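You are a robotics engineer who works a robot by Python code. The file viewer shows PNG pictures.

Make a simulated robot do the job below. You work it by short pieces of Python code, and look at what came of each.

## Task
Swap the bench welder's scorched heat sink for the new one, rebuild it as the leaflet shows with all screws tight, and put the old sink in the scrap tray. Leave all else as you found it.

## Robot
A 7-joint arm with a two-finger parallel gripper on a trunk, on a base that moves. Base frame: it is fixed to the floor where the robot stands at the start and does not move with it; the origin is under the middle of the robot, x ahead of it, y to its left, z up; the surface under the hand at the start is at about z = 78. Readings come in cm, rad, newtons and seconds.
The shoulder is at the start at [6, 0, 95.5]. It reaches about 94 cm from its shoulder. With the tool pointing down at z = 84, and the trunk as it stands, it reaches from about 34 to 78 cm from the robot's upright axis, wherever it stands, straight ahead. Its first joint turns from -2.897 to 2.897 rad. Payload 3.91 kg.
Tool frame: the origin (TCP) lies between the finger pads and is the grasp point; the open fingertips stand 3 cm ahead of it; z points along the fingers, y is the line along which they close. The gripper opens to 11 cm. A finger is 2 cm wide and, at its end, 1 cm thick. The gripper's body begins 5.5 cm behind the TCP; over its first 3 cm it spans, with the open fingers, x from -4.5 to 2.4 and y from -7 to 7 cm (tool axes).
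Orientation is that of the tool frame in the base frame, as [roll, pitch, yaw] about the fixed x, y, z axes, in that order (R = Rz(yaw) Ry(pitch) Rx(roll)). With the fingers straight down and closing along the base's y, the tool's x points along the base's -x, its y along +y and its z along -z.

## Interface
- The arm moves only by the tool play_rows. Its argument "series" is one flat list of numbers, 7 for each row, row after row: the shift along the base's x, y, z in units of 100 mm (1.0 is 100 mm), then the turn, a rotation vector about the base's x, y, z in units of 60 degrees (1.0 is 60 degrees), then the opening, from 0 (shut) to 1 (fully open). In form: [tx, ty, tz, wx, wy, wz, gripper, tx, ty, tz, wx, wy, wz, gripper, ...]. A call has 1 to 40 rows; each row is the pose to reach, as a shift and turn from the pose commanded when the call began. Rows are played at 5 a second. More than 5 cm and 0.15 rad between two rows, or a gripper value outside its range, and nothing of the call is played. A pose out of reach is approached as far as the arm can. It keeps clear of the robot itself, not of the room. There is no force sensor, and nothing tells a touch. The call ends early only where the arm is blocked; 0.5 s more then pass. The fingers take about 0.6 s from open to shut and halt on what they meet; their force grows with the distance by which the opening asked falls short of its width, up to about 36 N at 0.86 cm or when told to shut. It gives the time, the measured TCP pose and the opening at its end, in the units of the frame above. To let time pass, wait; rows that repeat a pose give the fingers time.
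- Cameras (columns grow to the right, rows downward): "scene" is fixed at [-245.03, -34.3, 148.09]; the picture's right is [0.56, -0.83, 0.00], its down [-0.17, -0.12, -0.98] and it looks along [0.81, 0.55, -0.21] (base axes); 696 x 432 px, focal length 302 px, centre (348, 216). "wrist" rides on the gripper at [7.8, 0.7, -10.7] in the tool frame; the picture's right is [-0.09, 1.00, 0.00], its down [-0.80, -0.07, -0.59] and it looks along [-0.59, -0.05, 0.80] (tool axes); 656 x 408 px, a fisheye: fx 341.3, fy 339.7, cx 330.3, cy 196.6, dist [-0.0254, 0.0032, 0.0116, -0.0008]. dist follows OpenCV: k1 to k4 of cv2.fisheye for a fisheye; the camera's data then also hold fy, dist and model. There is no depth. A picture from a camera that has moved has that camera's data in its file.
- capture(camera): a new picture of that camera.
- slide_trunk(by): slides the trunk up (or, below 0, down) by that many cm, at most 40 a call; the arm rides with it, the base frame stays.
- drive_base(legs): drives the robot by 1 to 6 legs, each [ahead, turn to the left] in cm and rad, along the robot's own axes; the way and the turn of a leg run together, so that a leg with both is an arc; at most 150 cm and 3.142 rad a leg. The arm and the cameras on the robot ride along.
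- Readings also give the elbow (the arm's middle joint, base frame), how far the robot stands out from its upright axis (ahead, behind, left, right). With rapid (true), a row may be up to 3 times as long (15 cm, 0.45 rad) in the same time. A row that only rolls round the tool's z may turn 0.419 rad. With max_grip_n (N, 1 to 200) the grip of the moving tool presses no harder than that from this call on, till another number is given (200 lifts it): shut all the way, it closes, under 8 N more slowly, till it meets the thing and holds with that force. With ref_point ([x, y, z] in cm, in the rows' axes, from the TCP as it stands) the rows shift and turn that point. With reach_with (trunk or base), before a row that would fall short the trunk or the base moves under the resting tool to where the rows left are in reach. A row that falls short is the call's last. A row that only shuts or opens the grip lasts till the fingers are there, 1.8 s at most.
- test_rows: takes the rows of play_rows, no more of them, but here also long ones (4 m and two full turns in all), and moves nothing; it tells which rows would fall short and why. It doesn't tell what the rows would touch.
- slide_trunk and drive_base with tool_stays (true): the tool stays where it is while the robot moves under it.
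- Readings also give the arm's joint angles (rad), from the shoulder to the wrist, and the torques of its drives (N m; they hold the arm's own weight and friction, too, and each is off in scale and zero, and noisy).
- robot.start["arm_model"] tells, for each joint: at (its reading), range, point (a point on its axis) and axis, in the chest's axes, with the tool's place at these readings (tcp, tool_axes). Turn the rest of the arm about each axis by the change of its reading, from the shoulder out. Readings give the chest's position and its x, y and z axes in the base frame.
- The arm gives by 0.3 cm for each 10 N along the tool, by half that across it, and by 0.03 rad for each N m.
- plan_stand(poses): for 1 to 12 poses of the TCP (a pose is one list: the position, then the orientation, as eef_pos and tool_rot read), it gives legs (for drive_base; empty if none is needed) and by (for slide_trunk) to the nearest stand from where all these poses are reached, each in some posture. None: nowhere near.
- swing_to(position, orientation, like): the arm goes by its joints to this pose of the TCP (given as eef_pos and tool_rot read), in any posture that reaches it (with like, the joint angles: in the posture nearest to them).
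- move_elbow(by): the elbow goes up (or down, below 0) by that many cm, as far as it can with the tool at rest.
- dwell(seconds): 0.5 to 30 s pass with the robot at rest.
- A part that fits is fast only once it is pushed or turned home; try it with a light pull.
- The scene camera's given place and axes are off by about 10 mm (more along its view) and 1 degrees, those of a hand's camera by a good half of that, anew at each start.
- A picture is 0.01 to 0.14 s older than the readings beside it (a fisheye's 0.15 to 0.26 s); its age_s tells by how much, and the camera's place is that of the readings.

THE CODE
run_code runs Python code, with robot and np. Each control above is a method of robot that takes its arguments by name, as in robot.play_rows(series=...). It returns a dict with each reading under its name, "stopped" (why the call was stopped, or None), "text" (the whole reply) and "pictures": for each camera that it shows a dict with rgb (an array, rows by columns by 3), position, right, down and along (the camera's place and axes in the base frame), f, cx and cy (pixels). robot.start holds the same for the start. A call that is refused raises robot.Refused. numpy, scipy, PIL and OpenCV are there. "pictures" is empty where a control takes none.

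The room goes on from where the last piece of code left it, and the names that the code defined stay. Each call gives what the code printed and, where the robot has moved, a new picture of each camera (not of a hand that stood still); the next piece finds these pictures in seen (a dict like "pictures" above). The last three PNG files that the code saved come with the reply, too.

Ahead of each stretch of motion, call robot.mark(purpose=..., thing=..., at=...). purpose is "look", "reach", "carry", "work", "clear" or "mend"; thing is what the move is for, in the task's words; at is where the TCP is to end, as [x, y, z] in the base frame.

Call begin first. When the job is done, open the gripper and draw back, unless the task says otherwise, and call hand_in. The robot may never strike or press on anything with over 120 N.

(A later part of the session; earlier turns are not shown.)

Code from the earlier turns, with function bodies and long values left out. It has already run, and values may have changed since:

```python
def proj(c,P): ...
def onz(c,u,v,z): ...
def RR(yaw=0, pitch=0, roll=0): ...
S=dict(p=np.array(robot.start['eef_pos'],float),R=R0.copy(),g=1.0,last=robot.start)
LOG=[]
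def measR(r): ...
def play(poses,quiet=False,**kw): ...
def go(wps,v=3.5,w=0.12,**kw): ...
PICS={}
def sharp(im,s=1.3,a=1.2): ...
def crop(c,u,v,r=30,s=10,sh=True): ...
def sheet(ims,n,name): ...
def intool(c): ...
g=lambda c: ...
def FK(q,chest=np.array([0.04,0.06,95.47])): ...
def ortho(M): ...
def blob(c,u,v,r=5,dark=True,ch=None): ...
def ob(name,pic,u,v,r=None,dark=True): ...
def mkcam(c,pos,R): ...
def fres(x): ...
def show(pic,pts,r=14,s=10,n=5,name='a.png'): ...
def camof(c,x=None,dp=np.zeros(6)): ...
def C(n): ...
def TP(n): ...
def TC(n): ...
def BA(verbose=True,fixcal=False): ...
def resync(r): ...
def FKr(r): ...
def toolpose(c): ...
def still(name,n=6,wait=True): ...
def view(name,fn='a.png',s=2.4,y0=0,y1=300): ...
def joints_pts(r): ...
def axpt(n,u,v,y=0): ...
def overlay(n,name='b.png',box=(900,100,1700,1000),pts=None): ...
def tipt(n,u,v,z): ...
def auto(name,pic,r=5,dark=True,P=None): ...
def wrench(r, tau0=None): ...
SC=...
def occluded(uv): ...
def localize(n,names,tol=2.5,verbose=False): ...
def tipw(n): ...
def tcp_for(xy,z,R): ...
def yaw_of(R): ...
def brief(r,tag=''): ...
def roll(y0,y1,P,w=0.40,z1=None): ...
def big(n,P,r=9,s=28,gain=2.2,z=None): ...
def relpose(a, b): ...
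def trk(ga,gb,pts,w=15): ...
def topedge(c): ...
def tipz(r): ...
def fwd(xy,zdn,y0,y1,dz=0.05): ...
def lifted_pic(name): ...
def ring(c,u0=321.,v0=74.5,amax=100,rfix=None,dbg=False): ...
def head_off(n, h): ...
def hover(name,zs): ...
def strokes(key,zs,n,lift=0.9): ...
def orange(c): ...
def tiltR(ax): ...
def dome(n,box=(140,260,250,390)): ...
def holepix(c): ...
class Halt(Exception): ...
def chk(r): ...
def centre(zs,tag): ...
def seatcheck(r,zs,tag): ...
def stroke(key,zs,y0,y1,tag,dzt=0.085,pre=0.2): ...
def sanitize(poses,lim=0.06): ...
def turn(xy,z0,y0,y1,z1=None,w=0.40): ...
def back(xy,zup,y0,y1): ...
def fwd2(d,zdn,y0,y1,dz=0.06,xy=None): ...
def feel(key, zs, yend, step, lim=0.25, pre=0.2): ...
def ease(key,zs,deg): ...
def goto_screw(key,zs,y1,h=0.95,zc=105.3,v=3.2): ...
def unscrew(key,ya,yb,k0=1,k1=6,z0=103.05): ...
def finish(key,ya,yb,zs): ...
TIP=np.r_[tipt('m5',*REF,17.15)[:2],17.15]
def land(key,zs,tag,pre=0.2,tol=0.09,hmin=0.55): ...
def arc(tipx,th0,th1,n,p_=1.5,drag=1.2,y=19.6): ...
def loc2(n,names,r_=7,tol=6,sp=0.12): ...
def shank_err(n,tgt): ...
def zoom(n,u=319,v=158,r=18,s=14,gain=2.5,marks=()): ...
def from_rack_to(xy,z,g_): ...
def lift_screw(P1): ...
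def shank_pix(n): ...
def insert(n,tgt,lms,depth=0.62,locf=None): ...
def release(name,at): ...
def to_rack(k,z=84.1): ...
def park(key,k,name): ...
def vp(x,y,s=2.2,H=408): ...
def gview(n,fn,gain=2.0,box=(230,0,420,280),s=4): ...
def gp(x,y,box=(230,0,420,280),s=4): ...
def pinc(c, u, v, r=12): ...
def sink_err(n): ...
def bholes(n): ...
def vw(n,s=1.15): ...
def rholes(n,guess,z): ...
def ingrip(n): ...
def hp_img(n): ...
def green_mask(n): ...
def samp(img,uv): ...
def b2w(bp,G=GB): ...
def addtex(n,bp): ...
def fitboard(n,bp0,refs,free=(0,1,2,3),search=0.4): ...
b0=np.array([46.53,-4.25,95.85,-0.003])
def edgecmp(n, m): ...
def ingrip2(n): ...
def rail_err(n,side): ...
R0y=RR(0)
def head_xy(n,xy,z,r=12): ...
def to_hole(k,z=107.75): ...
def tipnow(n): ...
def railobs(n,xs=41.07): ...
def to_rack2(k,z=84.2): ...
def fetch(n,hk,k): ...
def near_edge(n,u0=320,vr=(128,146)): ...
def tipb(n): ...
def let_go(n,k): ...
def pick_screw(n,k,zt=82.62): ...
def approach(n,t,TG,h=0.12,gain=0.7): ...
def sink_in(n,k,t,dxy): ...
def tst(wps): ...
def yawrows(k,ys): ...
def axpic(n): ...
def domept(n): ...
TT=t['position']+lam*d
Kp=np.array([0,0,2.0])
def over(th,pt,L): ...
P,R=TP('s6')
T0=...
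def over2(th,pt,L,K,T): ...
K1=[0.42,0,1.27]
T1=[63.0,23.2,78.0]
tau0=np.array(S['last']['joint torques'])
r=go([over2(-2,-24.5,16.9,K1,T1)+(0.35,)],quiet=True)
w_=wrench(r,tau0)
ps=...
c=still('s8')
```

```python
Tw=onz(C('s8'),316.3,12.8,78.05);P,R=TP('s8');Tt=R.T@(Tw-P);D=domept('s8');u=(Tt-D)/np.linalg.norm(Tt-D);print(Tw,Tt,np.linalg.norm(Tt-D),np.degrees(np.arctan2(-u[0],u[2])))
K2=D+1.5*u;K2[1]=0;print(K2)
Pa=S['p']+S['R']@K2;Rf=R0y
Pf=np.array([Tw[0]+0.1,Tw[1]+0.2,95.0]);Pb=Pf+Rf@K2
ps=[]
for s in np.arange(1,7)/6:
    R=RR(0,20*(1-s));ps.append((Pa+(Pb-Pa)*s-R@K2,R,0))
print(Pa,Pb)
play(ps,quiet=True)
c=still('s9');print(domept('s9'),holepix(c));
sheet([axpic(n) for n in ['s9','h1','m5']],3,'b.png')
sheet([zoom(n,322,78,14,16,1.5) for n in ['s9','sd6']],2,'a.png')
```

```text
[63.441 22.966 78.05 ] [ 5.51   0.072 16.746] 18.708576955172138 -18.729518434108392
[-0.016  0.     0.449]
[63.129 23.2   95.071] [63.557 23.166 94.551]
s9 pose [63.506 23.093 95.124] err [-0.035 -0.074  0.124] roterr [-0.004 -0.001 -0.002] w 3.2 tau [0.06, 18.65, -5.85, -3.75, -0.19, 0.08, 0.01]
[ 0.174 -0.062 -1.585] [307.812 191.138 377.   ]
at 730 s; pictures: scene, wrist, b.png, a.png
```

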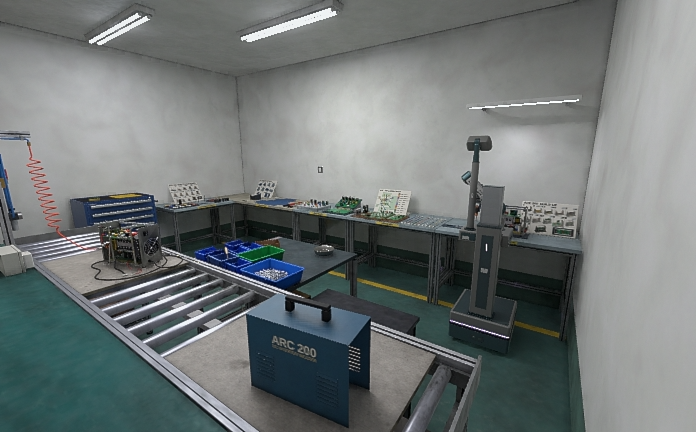

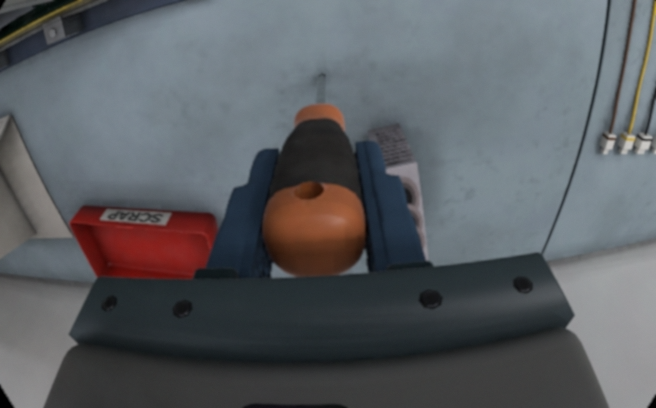

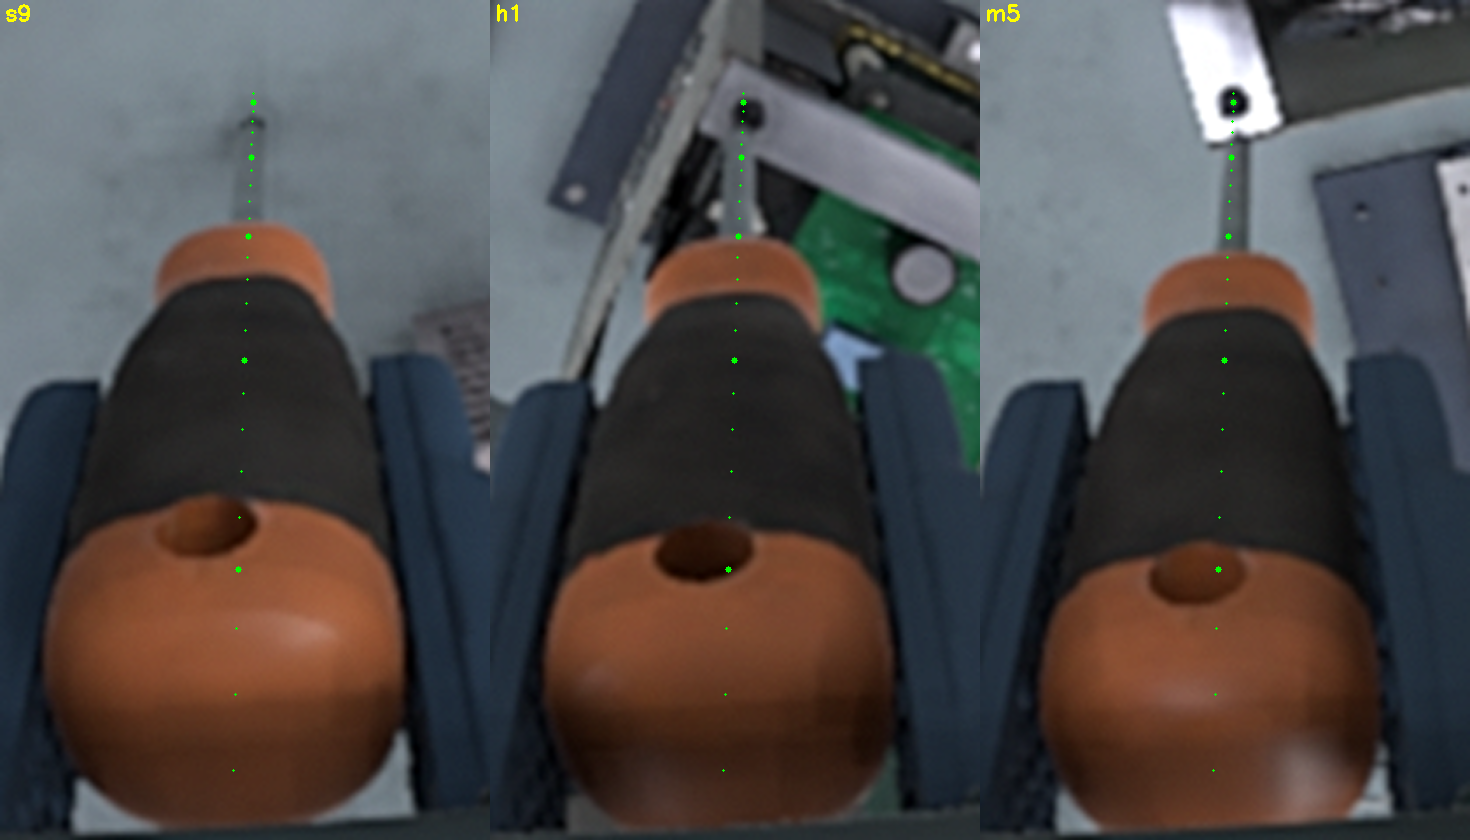

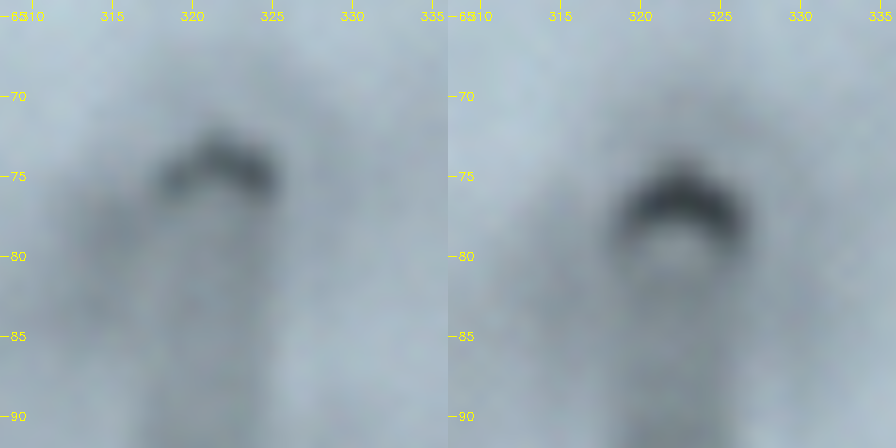

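```python
P1=S['p']+[-0.12,-0.04,-0.06]
play([(S['p']*0.5+P1*0.5,R0y,0),(P1,R0y,0)],quiet=True)
r=play([(P1+[0,0,0.12],R0y,0)]*3,max_grip_n=200,quiet=True)
c=still('s10');print(domept('s10'),holepix(c));
sheet([axpic(n) for n in ['s10','h1','m5']],3,'b.png')
sheet([zoom(n,322,78,14,16,1.5) for n in ['s10','sd6']],2,'a.png')
print(proj(TC('s10'),[0,0,17.1]),proj(TC('s10'),TIP))
```

```text
s10 pose [63.316 22.913 95.087] err [-0.106 -0.214  0.027] roterr [-0.003 -0.002 -0.002] w 3.12 tau [-0.04, 19.56, -6.55, -4.6, 0.01, 0.02, -0.01]
[ 0.19  -0.055 -1.603] [307.257 190.773 370.   ]
[321.632  77.164] [322.147  76.899]
at 732 s; pictures: scene, wrist, b.png, a.png
```

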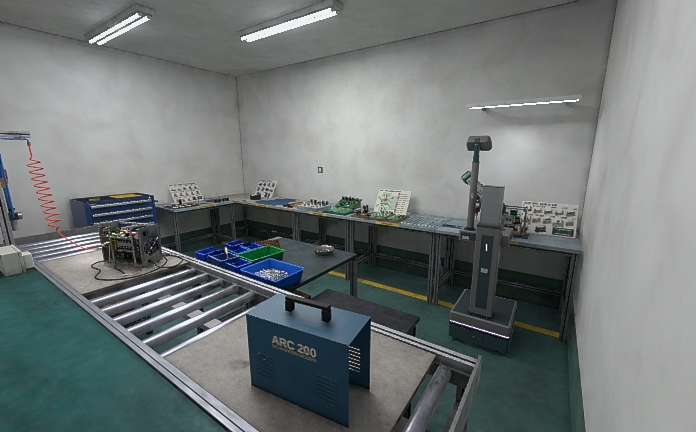

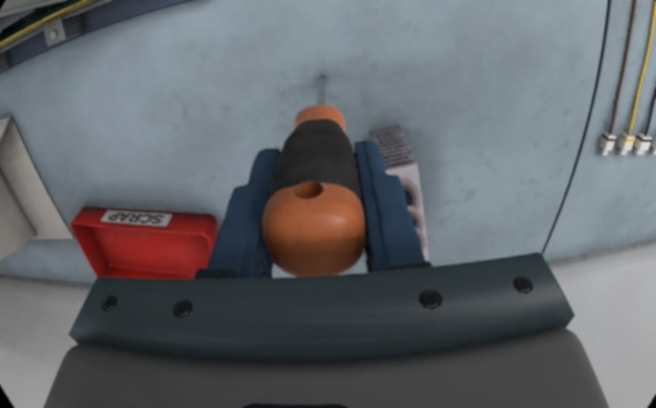

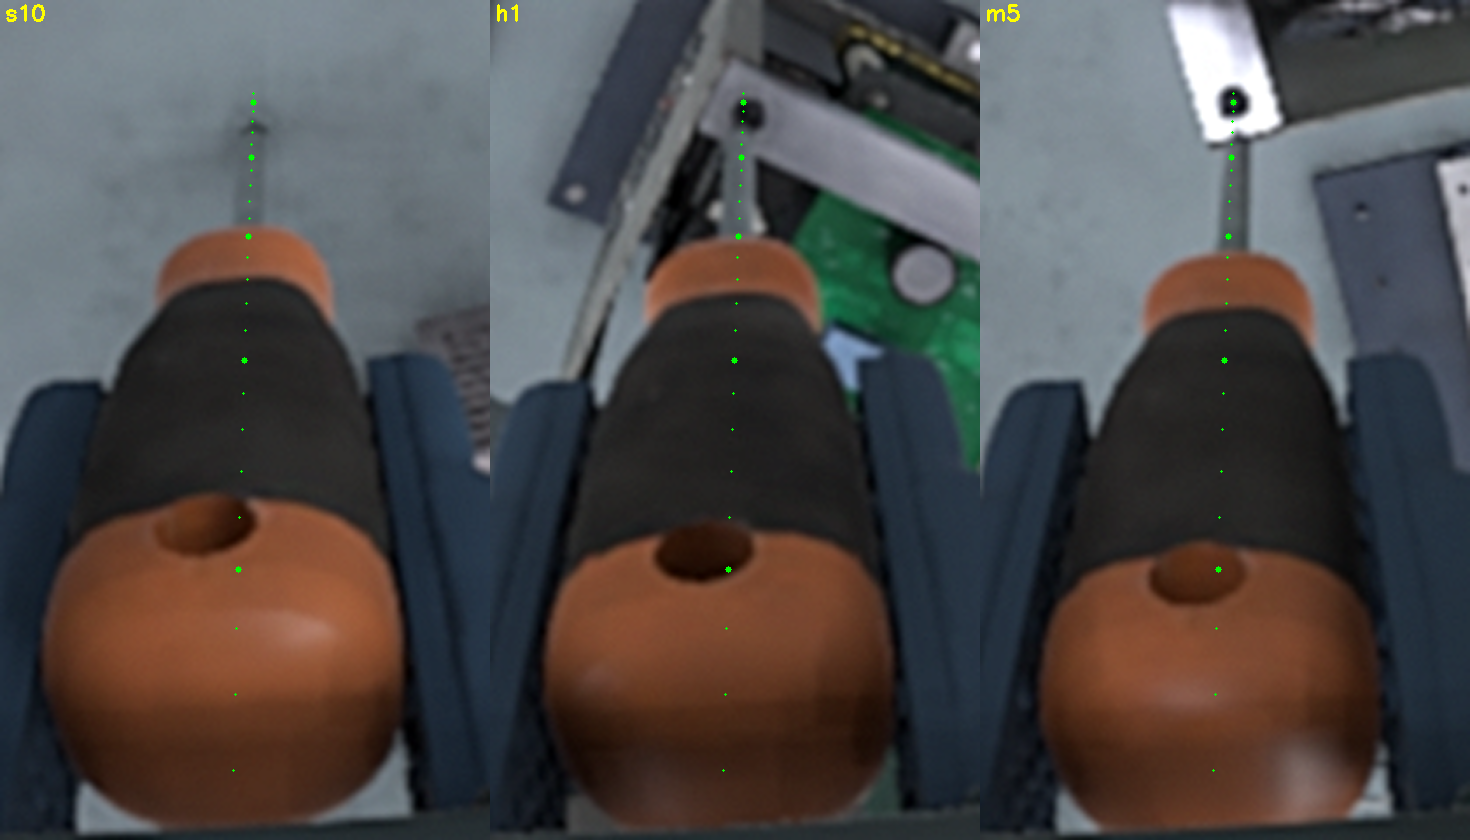

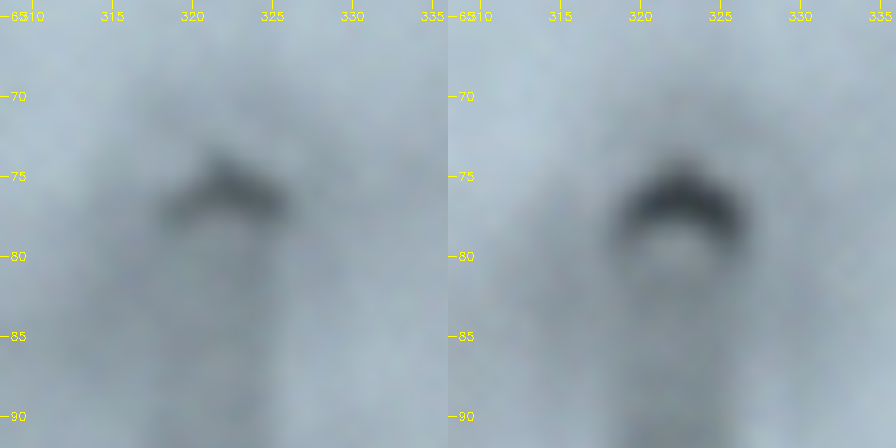

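```python
REF=np.array([322.0,76.5]);TIP=tipt('s10',*REF,17.1);print(TIP)
robot.mark(purpose='reach',thing='screw',at=[52.13,10.94,120.55])
ZL=103.45
go([((63.2,22.8,99),RR(6),0,2.0),((60,20,118),RR(62),0),((55.5,14.5,122.7),RR(88),0,2.8),(tcp_for(SC['FL'],105.2,RR(100)),RR(100),0,2.0),(tcp_for(SC['FL'],ZL+0.95,RR(100)),RR(100),0,0.5)],v=3.4,w=0.14,quiet=True);S['yaw']=100
HOV=[]
d=centre(ZL,'FL');print(S['last']['joint angles'],S['last']['elbow'],tipz(S['last']))
sheet([crop(PICS['u'],322,74,14,20)],1,'b.png');view('u','a.png',2.2,0,408)
```

```text
[ 0.056  0.035 17.1  ]
FL h 0.84 uv [321.126  73.955] d [0.083 0.019] fit [  4.488   0.105 151.919] hole [307.766 190.715 333.   ]
[1.883, -0.08, 2.086, 1.674, 0.075, 1.424, -1.548] [17.34, 3.74, 143.28] [ 52.085  10.865 104.298]
at 737 s; pictures: scene, wrist, b.png, a.png
```

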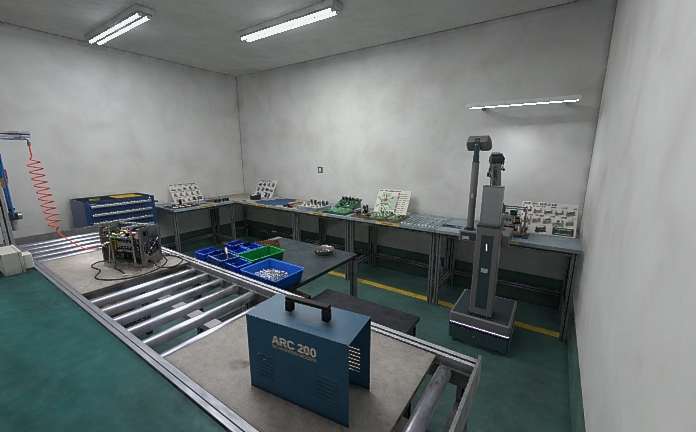

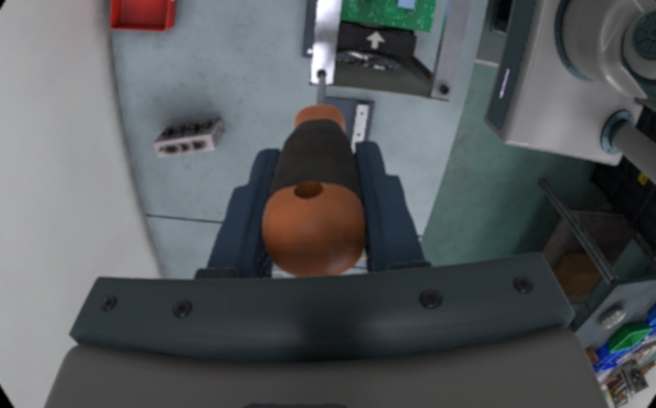

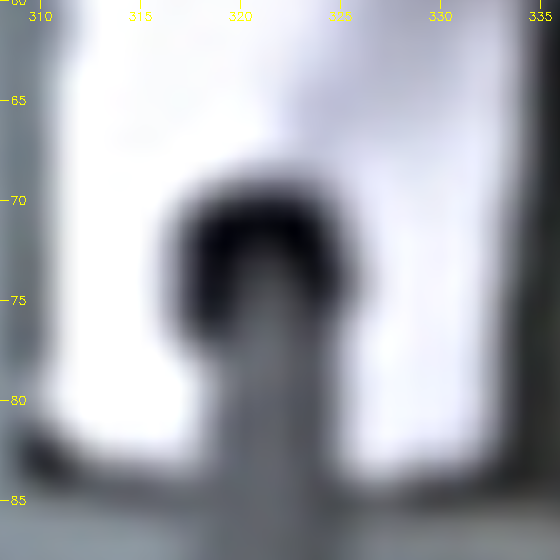

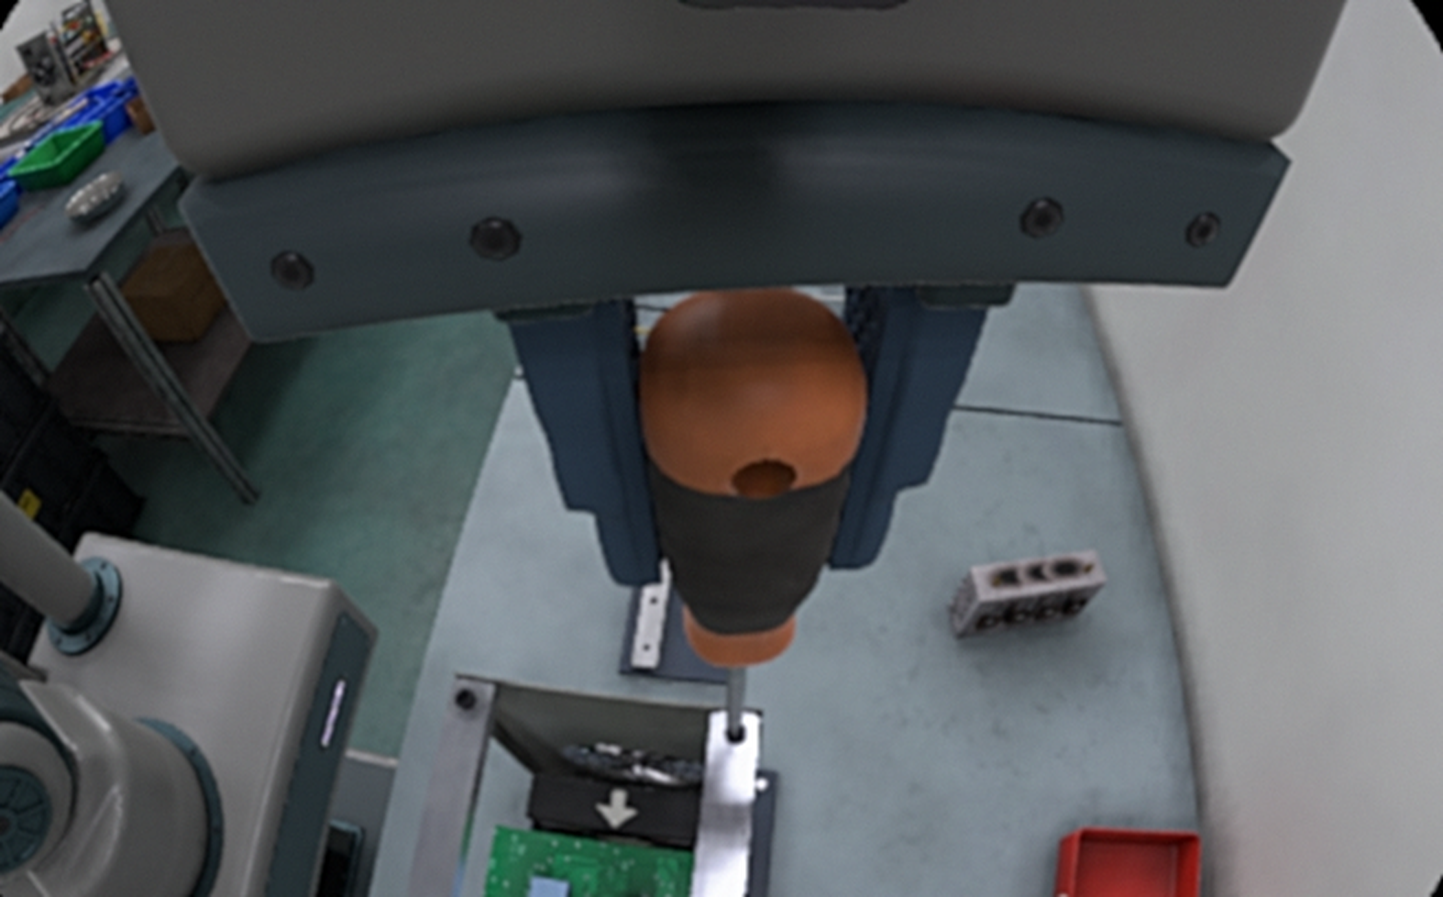

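```python
robot.mark(purpose='work',thing='screw',at=[52.13,10.94,120.15])
tau0=np.array(S['last']['joint torques'])
P1=S['p']+np.r_[0.7*d,0];P1[2]=ZL-0.2+TIP[2]
r=chk(go([(P1,None,0,0.35)],quiet=True));brief(r,'down');print(wrench(r,tau0));seatcheck(r,ZL,'down');ims=[crop(PICS['e'],322,76,14,12)]
SC['FL']=(S['p']+S['R']@TIP)[:2];print(SC['FL'])
t7=feel('FL',ZL,0,25,lim=0.3)
seatcheck(S['last'],ZL,'after');ims.append(crop(PICS['e'],322,76,14,12));sheet(ims,2,'b.png');print(S['last']['joint angles'])
```

```text
down t 738.1 tip [ 52.166  11.026 103.425] dyaw -0.003 w 3.12 q7 -1.562 tau [1.1, 5.61, -1.1, -6.59, -0.41, 0.05, -0.07]
[ 4.342 -1.369 -3.298 -0.071  0.85   0.1  ]
    down z 103.42 ring [322.2  75.2] tau7 -0.07 w 3.12 t 738.1
[52.188 10.953]
      75 [ 52.18  10.99 103.43] -0.03 3.12 dyaw 0.006
      50 [ 52.19  10.95 103.34] 0.05 3.12 dyaw 0.001
      25 [ 52.24  10.93 103.36] -0.02 3.12 dyaw -0.005
      0 [ 52.25  10.89 103.35] -0.07 3.12 dyaw -0.004
    after z 103.35 ring [322.1  75.3] tau7 -0.07 w 3.12 t 741.3
[1.756, -0.108, 1.939, 1.703, 0.098, 1.389, 0.171]
at 741 s; pictures: scene, wrist, b.png
```

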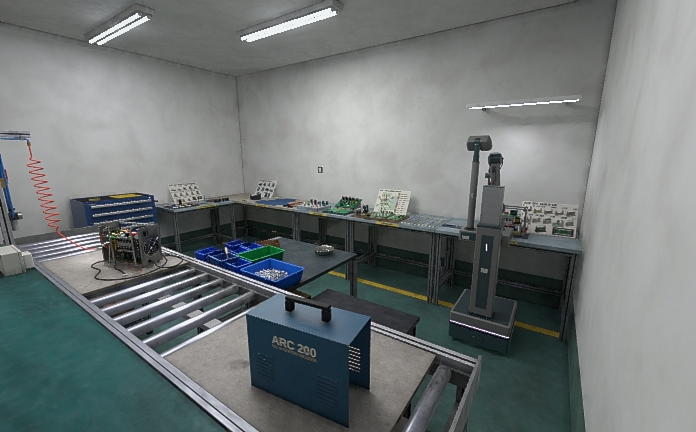

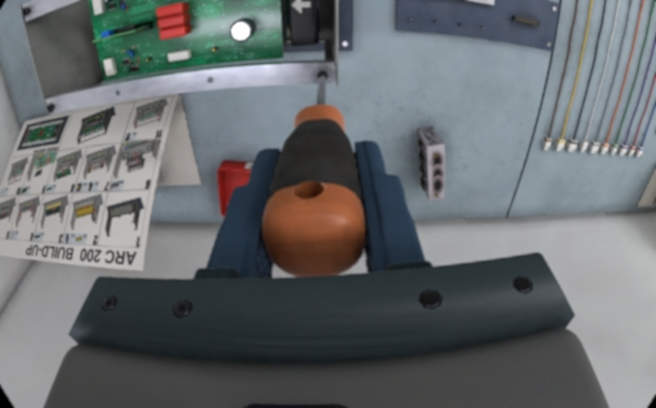

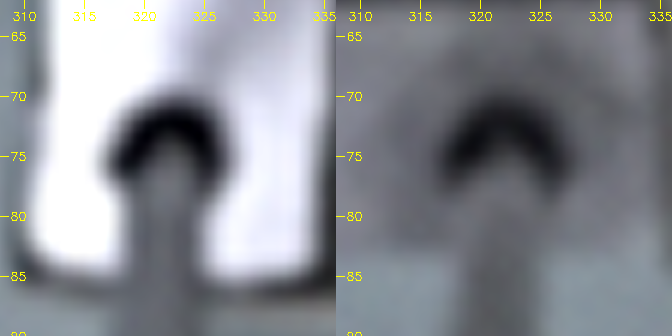

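```python
REF=np.array([322.1,75.3]);TIP=tipt('s10',*REF,17.1);print(TIP)
SC['FL']=np.array([52.17,10.93])
def turn(xy,z0,y0,y1,z1=None,w=0.36):
    n=int(np.ceil(abs(np.radians(y1-y0))/w));z1=z0 if z1 is None else z1
    return [(tcp_for(xy,z0+(z1-z0)*i/n,RR(y0+(y1-y0)*i/n)),RR(y0+(y1-y0)*i/n),0) for i in range(1,n+1)]
DEG={'FL':100}
r=chk(play(sanitize(turn(SC['FL'],103.17,0,-127,103.14)),quiet=True));S['yaw']=-127;DEG['FL']+=127
seatcheck(r,103.35,'FL');print(r['joint angles'])
zs=103.33
for i in range(2):
    r,ok=stroke('FL',zs,150,-127,'FL');DEG['FL']+=277;zs-=0.065;print(DEG,ok,r['joint angles'])
    if not ok or abs(r['joint torques'][6])>0.25: break
sheet(HOV[-2:]+[crop(PICS['e'],322,74,14,10)],3,'b.png')
```

```text
[ 0.16   0.053 17.1  ]
    FL z 103.33 ring [322.2  75.3] tau7 0.01 w 3.12 t 743.1
[1.604, -0.469, 1.433, 1.705, 0.469, 1.51, 2.002]
FL h 0.96 uv [319.559  72.193] d [0.14  0.171] fit [ 4.895  0.101 56.615] hole [307.659 190.772 355.   ]
    FL z 103.23 ring [322.3  75.3] tau7 -0.04 w 3.12 t 751.3
{'FL': 504} True [1.695, -0.691, 1.292, 1.709, 0.668, 1.641, 1.787]
FL h 0.82 uv [321.021  71.444] d [0.15  0.014] fit [ 4.704  0.121 52.117] hole [307.718 190.701 354.   ]
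    FL z 103.19 ring [322.2  75.3] tau7 0.06 w 3.12 t 759.5
{'FL': 781} True [1.7, -0.709, 1.281, 1.707, 0.681, 1.653, 1.785]
at 759 s; pictures: scene, wrist, b.png
```

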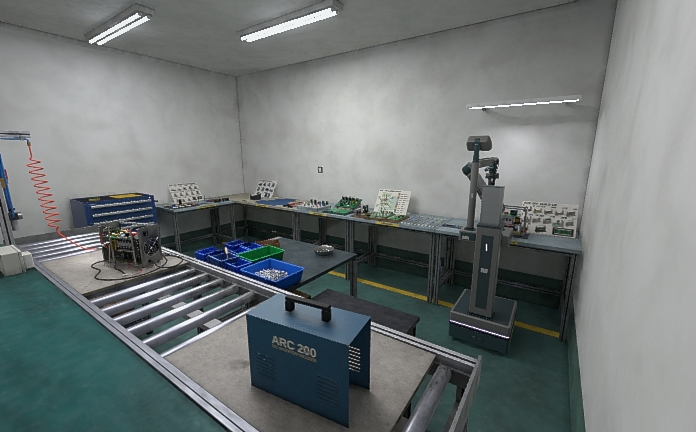

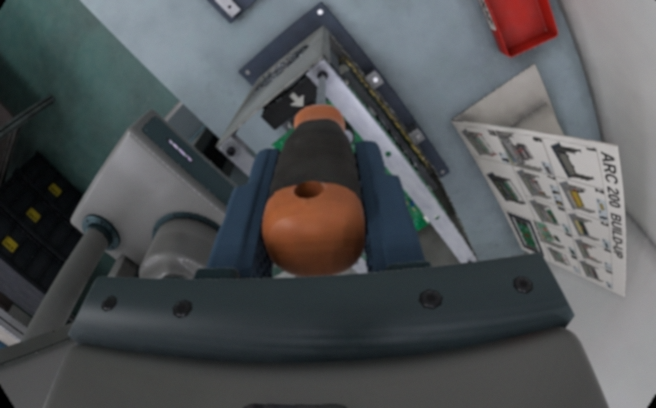

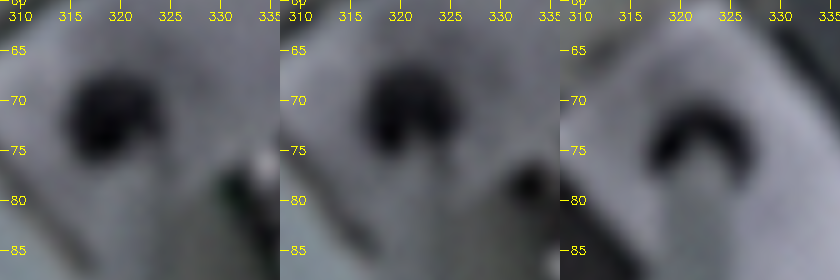

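```python
for i in range(2):
    r,ok=stroke('FL',zs,150,-127,'FL');DEG['FL']+=277;zs-=0.06;print(DEG,ok,zs)
    if not ok or abs(r['joint torques'][6])>0.25: break
sheet(HOV[-2:]+[crop(PICS['e'],322,74,14,10)],3,'b.png')
```

```text
FL h 0.87 uv [320.122  72.133] d [0.134 0.119] fit [ 4.901  0.06  53.494] hole [307.778 190.675 351.   ]
    FL z 103.17 ring [322.2  75.5] tau7 -0.04 w 3.12 t 767.6
{'FL': 1058} True 103.14
FL h 0.93 uv [320.711  70.947] d [0.183 0.027] fit [ 4.827  0.053 57.388] hole [307.853 190.501 341.   ]
    FL z 103.10 ring [322.3  75.6] tau7 0.01 w 3.12 t 775.7
{'FL': 1335} True 103.08
at 776 s; pictures: scene, wrist, b.png
```

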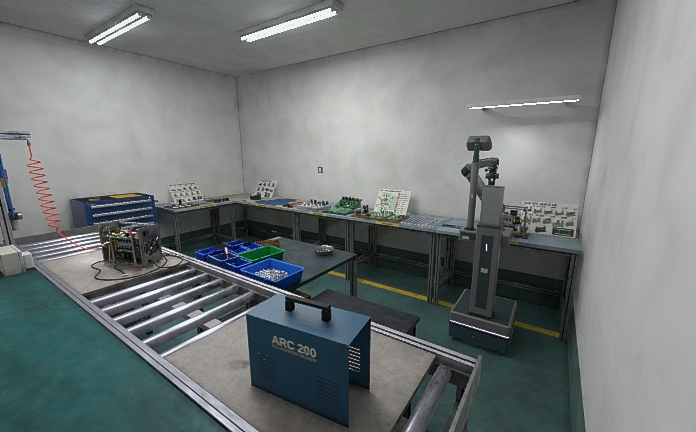

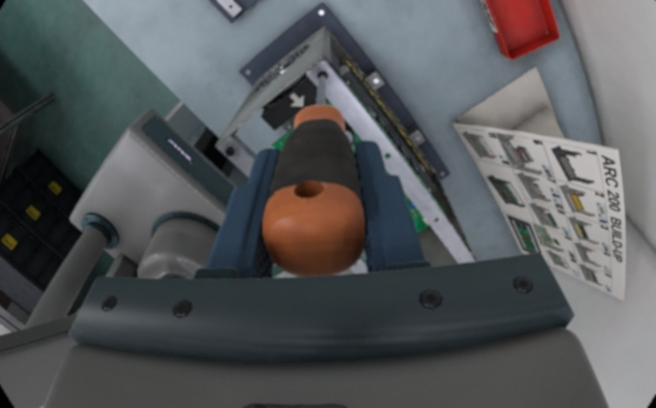

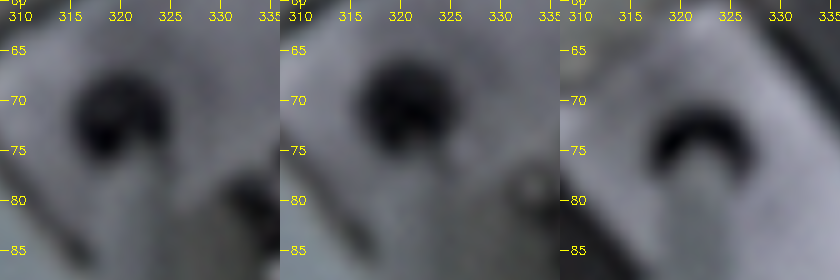

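```python
for l in LOG:
    if 3.08<l['gripper_width']<3.16 and l['clock']<520:
        R=measR(l);P,Rf=FKr(l);P=(P+np.array(l['eef_pos']))/2;t=P+R@[0,0.04,17.15]
        if t[2]<103.9 and t[2]>102:
            yw=np.degrees(np.arctan2(-R[1,0],-R[0,0]));print(l['clock'],t.round(2),'yaw %.0f'%yw,'t7',l['joint torques'][6],'t4',l['joint torques'][3])
```

```text
36.8 [ 52.24  10.81 103.72] yaw -150 t7 -0.01 t4 -7.71
38.2 [ 52.05  10.89 103.06] yaw -150 t7 0.02 t4 -5.75
39.4 [ 52.12  10.91 103.03] yaw -135 t7 -0.03 t4 -5.75
40.2 [ 52.2   10.91 103.04] yaw -120 t7 -0.02 t4 -5.1
41.0 [ 52.13  10.89 103.06] yaw -105 t7 -0.02 t4 -4.93
42.0 [ 52.11  10.85 102.9 ] yaw -90 t7 -0.03 t4 -5.2
42.8 [ 52.12  10.82 102.95] yaw -75 t7 -0.07 t4 -5.73
43.6 [ 52.19  10.93 102.9 ] yaw -60 t7 -0.06 t4 -6.31
44.4 [ 52.19  10.9  102.93] yaw -45 t7 -0.01 t4 -5.31
45.5 [ 52.2   10.99 102.95] yaw 30 t7 -0.02 t4 -5.64
46.7 [ 52.03  10.92 102.99] yaw 105 t7 0.05 t4 -5.06
48.0 [ 52.04  10.91 102.99] yaw 180 t7 0.01 t4 -5.64
54.3 [ 52.02  10.91 103.13] yaw -150 t7 0.03 t4 -5.49
55.6 [ 52.12  10.84 103.12] yaw -115 t7 0.06 t4 -4.49
56.6 [ 52.13  10.82 103.09] yaw -85 t7 0.0 t4 -4.44
57.7 [ 52.21  10.89 102.92] yaw -60 t7 -0.03 t4 -5.0
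59.3 [ 52.16  11.09 103.01] yaw 60 t7 0.0 t4 -4.84
61.0 [ 52.1   10.94 103.02] yaw -180 t7 -0.02 t4 -4.89
65.7 [ 52.08  10.82 103.22] yaw -122 t7 -0.02 t4 -5.57
66.4 [ 52.15  10.83 103.22] yaw -105 t7 0.01 t4 -5.93
67.2 [ 52.18  10.93 103.1 ] yaw -88 t7 0.04 t4 -6.01
68.2 [ 52.25  10.93 103.14] yaw -58 t7 0.01 t4 -5.47
70.7 [ 52.11  10.9  103.06] yaw 180 t7 -0.02 t4 -4.69
78.6 [ 52.13  10.87 103.34] yaw 180 t7 -0.02 t4 -5.38
86.0 [ 51.92  10.85 103.29] yaw 180 t7 -0.05 t4 -7.55
93.5 [ 52.09  11.18 103.69] yaw -180 t7 -0.02 t4 -4.22
101.9 [ 52.03  10.89 103.34] yaw -180 t7 -0.02 t4 -5.36
126.2 [ 52.15  10.82 103.58] yaw 79 t7 0.04 t4 -7.02
129.4 [ 52.29  10.76 103.51] yaw 79 t7 -0.02 t4 -4.91
130.2 [ 52.28  10.85 103.52] yaw 89 t7 -1.01 t4 -4.97
131.4 [ 52.3   10.88 103.48] yaw 85 t7 0.01 t4 -6.84
132.0 [ 52.23  10.9  103.81] yaw 85 t7 0.05 t4 -7.78
139.0 [ 41.14  11.09 103.12] yaw -150 t7 -0.05 t4 -2.43
139.8 [ 41.09  11.06 103.14] yaw -143 t7 0.04 t4 -3.12
140.4 [ 41.07  11.03 103.12] yaw -136 t7 -0.02 t4 -3.81
141.1 [ 41.06  11.07 103.13] yaw -129 t7 -0.03 t4 -3.39
141.8 [ 41.04  10.99 103.15] yaw -122 t7 -0.02 t4 -3.89
142.6 [ 41.04  11.03 103.14] yaw -115 t7 -0.02 t4 -4.28
143.1 [ 41.03  10.95 103.18] yaw -108 t7 -0.03 t4 -4.33
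143.7 [ 40.99  10.89 103.18] yaw -101 t7 -0.02 t4 -5.04
144.2 [ 40.96  11.01 103.07] yaw -94 t7 0.02 t4 -4.49
144.8 [ 40.98  10.99 103.08] yaw -87 t7 -0.03 t4 -5.45
145.6 [ 40.94  10.93 103.08] yaw -80 t7 -0.04 t4 -5.34
146.1 [ 41.02  10.84 103.05] yaw -73 t7 -0.04 t4 -5.19
146.7 [ 41.    10.84 103.08] yaw -66 t7 -0.03 t4 -5.6
147.5 [ 41.04  10.88 103.08] yaw -59 t7 -0.04 t4 -5.11
148.0 [ 41.05  10.85 103.08] yaw -52 t7 -0.03 t4 -5.27
148.7 [ 41.03  10.79 103.07] yaw -45 t7 -0.02 t4 -5.6
149.3 [ 41.11  10.87 103.12] yaw -38 t7 0.06 t4 -4.19
150.0 [ 41.04  10.84 103.15] yaw -31 t7 -0.06 t4 -4.29
150.6 [ 41.08  10.88 103.13] yaw -24 t7 0.02 t4 -4.99
153.1 [ 41.13  10.97 103.09] yaw -179 t7 -0.03 t4 -5.94
160.9 [ 41.13  11.08 103.23] yaw 180 t7 -0.08 t4 -6.12
168.7 [ 41.14  11.11 103.2 ] yaw 180 t7 -0.04 t4 -6.47
176.6 [ 41.06  11.09 103.34] yaw -180 t7 0.02 t4 -6.42
184.3 [ 41.13  11.13 103.37] yaw -180 t7 -0.08 t4 -6.27
191.3 [ 41.13  11.01 103.54] yaw 95 t7 0.06 t4 -6.7
192.1 [ 41.13  11.03 103.53] yaw 140 t7 0.02 t4 -6.44
192.8 [ 41.07  11.12 103.45] yaw -180 t7 -0.01 t4 -6.8
198.5 [ 41.03  11.02 103.46] yaw -60 t7 -0.03 t4 -5.33
199.3 [ 41.05  10.95 103.46] yaw -38 t7 -0.06 t4 -5.4
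199.9 [ 41.03  10.99 103.44] yaw -16 t7 0.01 t4 -6.29
200.7 [ 41.13  10.99 103.46] yaw 6 t7 0.0 t4 -6.26
201.4 [ 41.11  10.98 103.47] yaw 28 t7 0.07 t4 -6.16
202.1 [ 41.08  10.94 103.49] yaw 50 t7 -0.04 t4 -5.78
202.7 [ 41.09  11.01 103.5 ] yaw 72 t7 -0.04 t4 -5.44
203.4 [ 41.21  10.94 103.47] yaw 94 t7 0.0 t4 -6.23
203.9 [ 41.22  11.   103.48] yaw 116 t7 -0.03 t4 -5.97
204.6 [ 41.15  11.04 103.49] yaw 138 t7 0.0 t4 -6.54
205.5 [ 41.13  11.03 103.48] yaw 160 t7 -0.05 t4 -6.36
206.0 [ 41.04  11.07 103.57] yaw -180 t7 -0.05 t4 -5.54
212.1 [ 41.02  11.03 103.47] yaw -70 t7 0.02 t4 -6.23
212.8 [ 41.03  10.95 103.48] yaw -47 t7 -0.01 t4 -6.43
213.5 [ 41.05  10.86 103.49] yaw -24 t7 -0.02 t4 -6.22
214.2 [ 41.03  10.85 103.5 ] yaw -1 t7 0.01 t4 -5.93
214.9 [ 41.21  10.86 103.47] yaw 22 t7 0.01 t4 -6.74
215.6 [ 41.21  10.86 103.48] yaw 45 t7 0.0 t4 -6.08
216.3 [ 41.22  11.01 103.51] yaw 68 t7 -0.05 t4 -6.08
217.0 [ 41.27  11.   103.48] yaw 91 t7 0.04 t4 -6.31
217.7 [ 41.23  10.98 103.51] yaw 114 t7 0.01 t4 -7.19
218.4 [ 41.13  11.11 103.5 ] yaw 137 t7 -0.02 t4 -6.26
219.3 [ 41.14  11.08 103.49] yaw 160 t7 -0.04 t4 -5.64
219.9 [ 41.06  11.07 103.51] yaw -180 t7 -0.07 t4 -5.96
230.7 [ 40.96 -18.32 103.17] yaw 90 t7 -0.03 t4 -4.61
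238.5 [ 41.01 -18.38 103.27] yaw 90 t7 0.01 t4 -6.07
246.2 [ 41.02 -18.41 103.29] yaw 90 t7 -0.08 t4 -6.02
253.8 [ 40.99 -18.36 103.37] yaw 90 t7 -0.06 t4 -5.33
261.5 [ 41.   -18.34 103.35] yaw 90 t7 -0.02 t4 -6.12
269.3 [ 41.03 -18.37 103.47] yaw 90 t7 0.01 t4 -6.01
275.7 [ 40.93 -18.44 103.46] yaw -57 t7 -0.06 t4 -5.69
276.7 [ 40.86 -18.37 103.55] yaw -32 t7 0.05 t4 -6.44
277.5 [ 40.87 -18.37 103.56] yaw -7 t7 0.01 t4 -6.43
278.4 [ 41.   -18.48 103.51] yaw 17 t7 0.04 t4 -5.89
279.3 [ 41.06 -18.42 103.58] yaw 42 t7 -0.02 t4 -6.09
280.0 [ 40.97 -18.42 103.5 ] yaw 66 t7 0.01 t4 -5.55
280.7 [ 41.   -18.43 103.48] yaw 90 t7 -0.02 t4 -5.65
281.6 [ 41.06 -18.4  103.48] yaw 113 t7 -0.04 t4 -5.97
282.4 [ 41.08 -18.35 103.51] yaw 136 t7 -0.08 t4 -6.2
291.7 [ 51.98 -18.44 103.17] yaw 90 t7 -0.02 t4 -5.2
299.7 [ 51.95 -18.51 103.18] yaw 90 t7 -0.06 t4 -6.4
307.6 [ 51.88 -18.53 103.24] yaw 90 t7 0.0 t4 -5.68
315.3 [ 51.96 -18.49 103.31] yaw 90 t7 -0.03 t4 -5.88
323.3 [ 51.92 -18.51 103.41] yaw 90 t7 -0.02 t4 -5.49
331.0 [ 51.97 -18.48 103.44] yaw 90 t7 0.04 t4 -5.88
337.4 [ 51.91 -18.51 103.45] yaw -57 t7 -0.01 t4 -5.8
338.3 [ 51.91 -18.5  103.46] yaw -33 t7 0.03 t4 -6.39
339.2 [ 52.04 -18.46 103.45] yaw -8 t7 0.03 t4 -6.61
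339.9 [ 52.06 -18.43 103.41] yaw 17 t7 -0.01 t4 -6.08
340.8 [ 52.05 -18.54 103.45] yaw 41 t7 -0.07 t4 -5.68
341.5 [ 52.08 -18.53 103.45] yaw 66 t7 0.03 t4 -5.68
342.2 [ 52.05 -18.46 103.48] yaw 91 t7 0.03 t4 -5.44
342.9 [ 51.99 -18.47 103.45] yaw 115 t7 -0.04 t4 -5.71
343.7 [ 52.   -18.5  103.46] yaw 139 t7 0.02 t4 -5.53
348.1 [ 52.41  10.99 103.82] yaw 80 t7 -0.05 t4 -3.53
348.8 [ 52.43  10.9  103.82] yaw 70 t7 -0.01 t4 -4.29
349.4 [ 52.37  10.87 103.77] yaw 60 t7 0.02 t4 -2.87
349.9 [ 52.4   10.79 103.82] yaw 50 t7 0.02 t4 -2.96
354.2 [ 52.11  10.89 103.56] yaw 80 t7 0.01 t4 -4.74
354.8 [ 52.1  10.9 103.6] yaw 65 t7 0.01 t4 -5.78
355.4 [ 52.1   10.89 103.55] yaw 50 t7 -0.05 t4 -5.26
356.6 [ 52.11  10.84 103.48] yaw 76 t7 0.01 t4 -6.24
357.1 [ 52.19  10.88 103.48] yaw 94 t7 0.05 t4 -6.67
357.8 [ 52.17  10.91 103.5 ] yaw 112 t7 -0.04 t4 -5.24
358.4 [ 52.06  10.9  103.54] yaw 130 t7 0.01 t4 -5.23
359.0 [ 52.05  10.96 103.54] yaw 148 t7 0.04 t4 -6.03
359.7 [ 52.08  10.95 103.51] yaw 166 t7 0.02 t4 -4.94
360.3 [ 52.1   10.96 103.53] yaw -176 t7 -0.06 t4 -6.09
at 776 s; pictures: none, as the robot has not moved
```

```python
def part_stroke(key,zs,y0,yfast,yend,step=21,lim=0.25):
    r,ok=stroke(key,zs,y0,yfast,key);DEG[key]+=y0-yfast
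    if not ok: raise Halt('not seated')
    if abs(r['joint torques'][6])>lim: return r['joint torques'][6]
    z2=zs-0.08*(y0-yfast)/360
    t7=feel(key,z2,yend,step,lim=lim);DEG[key]+=yfast-S['yaw'];print(DEG);return t7
t7=part_stroke('FL',103.08,150,-22,-127)
```

```text
FL h 0.89 uv [321.021  71.952] d [0.097 0.052] fit [ 4.913  0.044 57.516] hole [307.881 190.43  335.   ]
    FL z 103.08 ring [322.   75.6] tau7 0.01 w 3.12 t 782.7
      -43 [ 52.16  10.93 103.08] 0.04 3.12 dyaw -0.002
      -64 [ 52.09  10.93 103.04] -0.04 3.12 dyaw -0.002
      -85 [ 52.09  10.97 103.02] 0.07 3.12 dyaw -0.002
      -106 [ 52.11  10.95 103.02] 0.01 3.12 dyaw -0.002
      -127 [ 52.13  10.93 103.09] -0.03 3.12 dyaw -0.004
{'FL': np.int64(1612)}
at 786 s; pictures: scene, wrist
```

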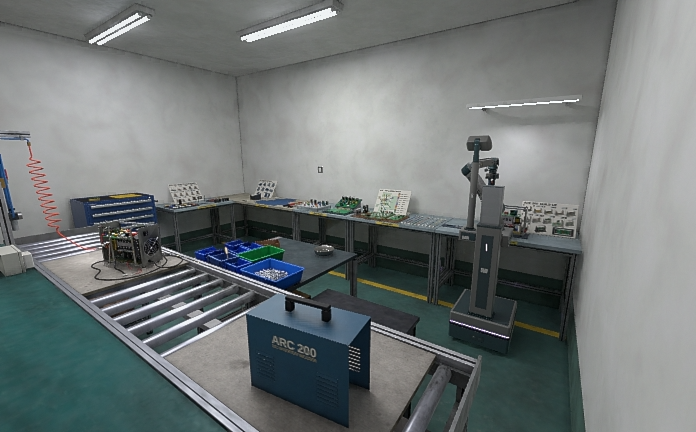

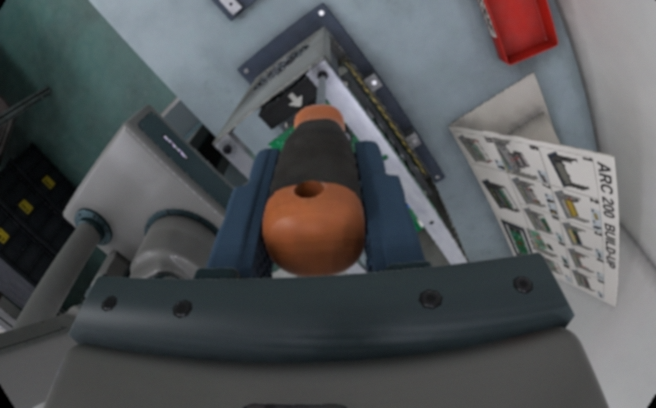

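```python
t7=part_stroke('FL',103.03,150,134,-127,step=20)
```

```text
FL h 0.88 uv [320.068  72.353] d [0.123 0.132] fit [ 4.92   0.07  59.004] hole [307.922 190.422 334.   ]
    FL z 103.04 ring [322.1  75.6] tau7 -0.01 w 3.12 t 792.0
      114 [ 52.14  10.93 103.05] -0.01 3.12 dyaw -0.000
      94 [ 52.13  10.87 103.03] -0.02 3.12 dyaw -0.005
      74 [ 52.11  10.91 103.03] 0.06 3.12 dyaw 0.000
      54 [ 52.1   10.95 103.  ] 0.03 3.12 dyaw -0.006
      34 [ 52.11  10.95 103.04] 0.05 3.12 dyaw -0.005
      14 [ 52.08  10.92 103.07] 0.01 3.12 dyaw -0.001
      -6 [ 52.1   10.91 103.02] -0.01 3.12 dyaw -0.001
      -26 [ 52.13  10.9  103.02] -0.04 3.12 dyaw -0.001
      -46 [ 52.1   10.95 103.01] 0.01 3.12 dyaw -0.003
      -66 [ 52.18  10.97 103.  ] 0.05 3.12 dyaw -0.003
      -86 [ 52.18  10.98 102.99] 0.05 3.12 dyaw -0.007
      -106 [ 52.05  10.97 102.94] -0.01 3.12 dyaw 0.003
      -126 [ 52.06  10.93 102.97] -0.03 3.12 dyaw -0.002
      -127 [ 52.1   10.92 102.93] 0.05 3.12 dyaw -0.002
{'FL': np.int64(1889)}
at 801 s; pictures: scene, wrist
```

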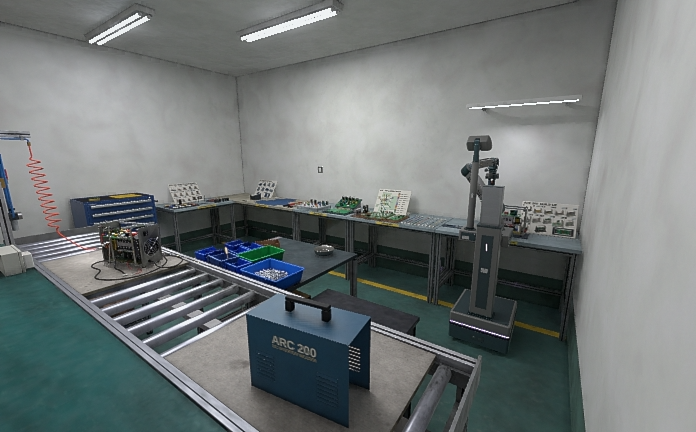

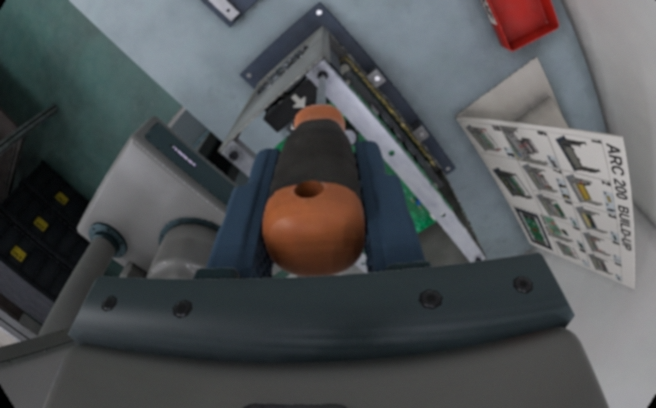

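```python
print(S['last']['joint angles'])
y0=S['yaw'];t7=feel('FL',102.96,-167,20);DEG['FL']+=y0-S['yaw'];print(DEG,S['last']['joint angles'])
```

```text
[1.728, -0.754, 1.26, 1.709, 0.719, 1.684, 1.742]
      -147 [ 52.16  10.96 103.04] 0.07 3.12 dyaw -0.003
      -167 [ 52.18  10.92 103.06] 0.08 3.12 dyaw 0.001
{'FL': np.int64(1929)} [1.778, -0.878, 1.171, 1.717, 0.817, 1.773, 2.334]
at 803 s; pictures: scene, wrist
```

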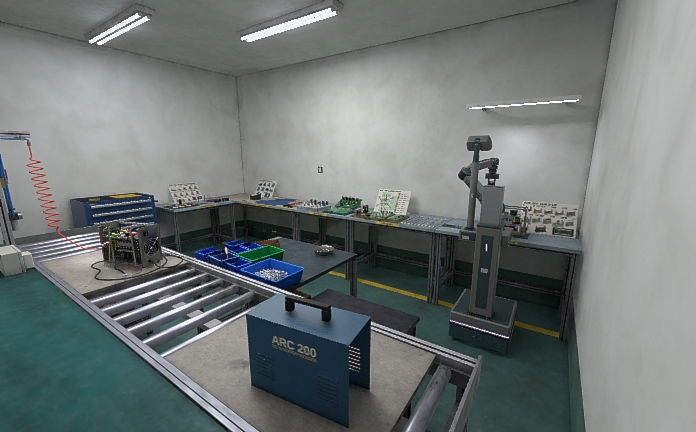

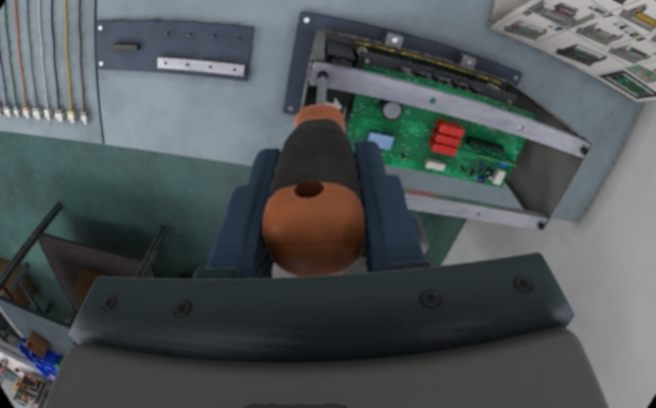

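```python
def zb(n):
    b=fitboard(n,b0+[0,-0.1,-0.1,0],['c2','c1','b5','b2'],free=(0,1,2));t=tipw(n)-b[:3];print('   tip from board',t);return t
lifted_pic('e');zb('e')
t7=part_stroke('FL',102.99,110,94,-167,step=20)
lifted_pic('e');zb('e')
```

```text
e board [46.074 -4.191 95.562 -0.003] ncc 0.21 n 21561
   tip from board [ 6.079 15.095  7.412]
FL h 0.88 uv [321.583  72.255] d [ 0.056 -0.012] fit [  4.675   0.095 136.557] hole [307.819 190.317 309.   ]
    FL z 102.93 ring [322.4  75.5] tau7 0.04 w 3.12 t 808.2
      74 [ 52.1   10.88 102.94] 0.1 3.12 dyaw 0.004
      54 [ 52.15  10.9  102.9 ] 0.12 3.12 dyaw 0.010
      34 [ 52.17  10.96 102.92] 0.1 3.12 dyaw 0.006
      14 [ 52.15  10.96 102.93] 0.25 3.12 dyaw 0.006
      -6 [ 52.11  10.92 102.91] 0.21 3.12 dyaw 0.009
      -26 [ 52.18  10.99 102.95] 0.31 3.12 dyaw 0.012
{'FL': np.int64(2065)}
e board [45.984 -4.159 95.554 -0.003] ncc 0.15 n 30706
   tip from board [ 6.154 15.069  7.369]
at 812 s; pictures: scene, wrist
```

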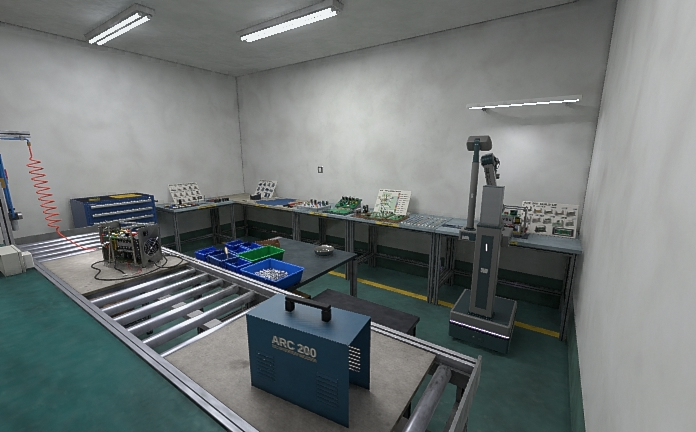

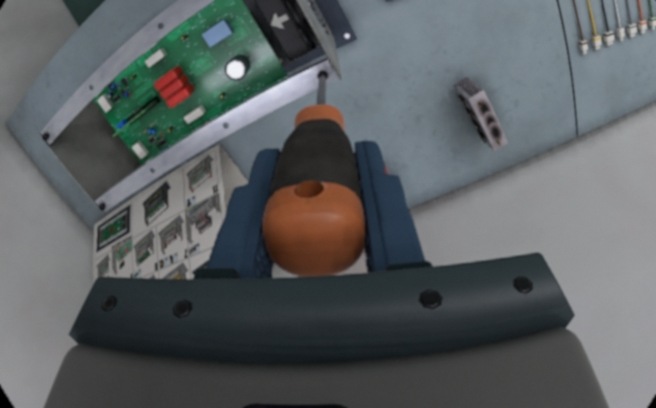

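```python
y0=S['yaw'];t7=feel('FL',102.93,-167,15,lim=0.6);DEG['FL']+=y0-S['yaw'];print(DEG)
c=lifted_pic('e');print(holepix(c),ring(c,*REF))
```

```text
-41 [ 52.18  10.95 102.97] 0.32 3.12 dyaw 0.015
      -56 [ 52.1   10.94 102.93] 0.33 3.12 dyaw 0.013
      -71 [ 52.11  10.93 102.94] 0.41 3.12 dyaw 0.018
      -86 [ 52.09  11.02 102.96] 0.46 3.12 dyaw 0.015
      -101 [ 52.07  10.97 102.94] 0.42 3.12 dyaw 0.018
      -116 [ 52.08  10.98 102.94] 0.56 3.12 dyaw 0.020
      -131 [ 52.15  10.98 102.95] 1.06 3.25 dyaw 0.036
{'FL': np.int64(2170)}
[302.106 192.068 340.   ] [321.696  76.148   5.161   0.084  69.142]
at 817 s; pictures: scene, wrist
```

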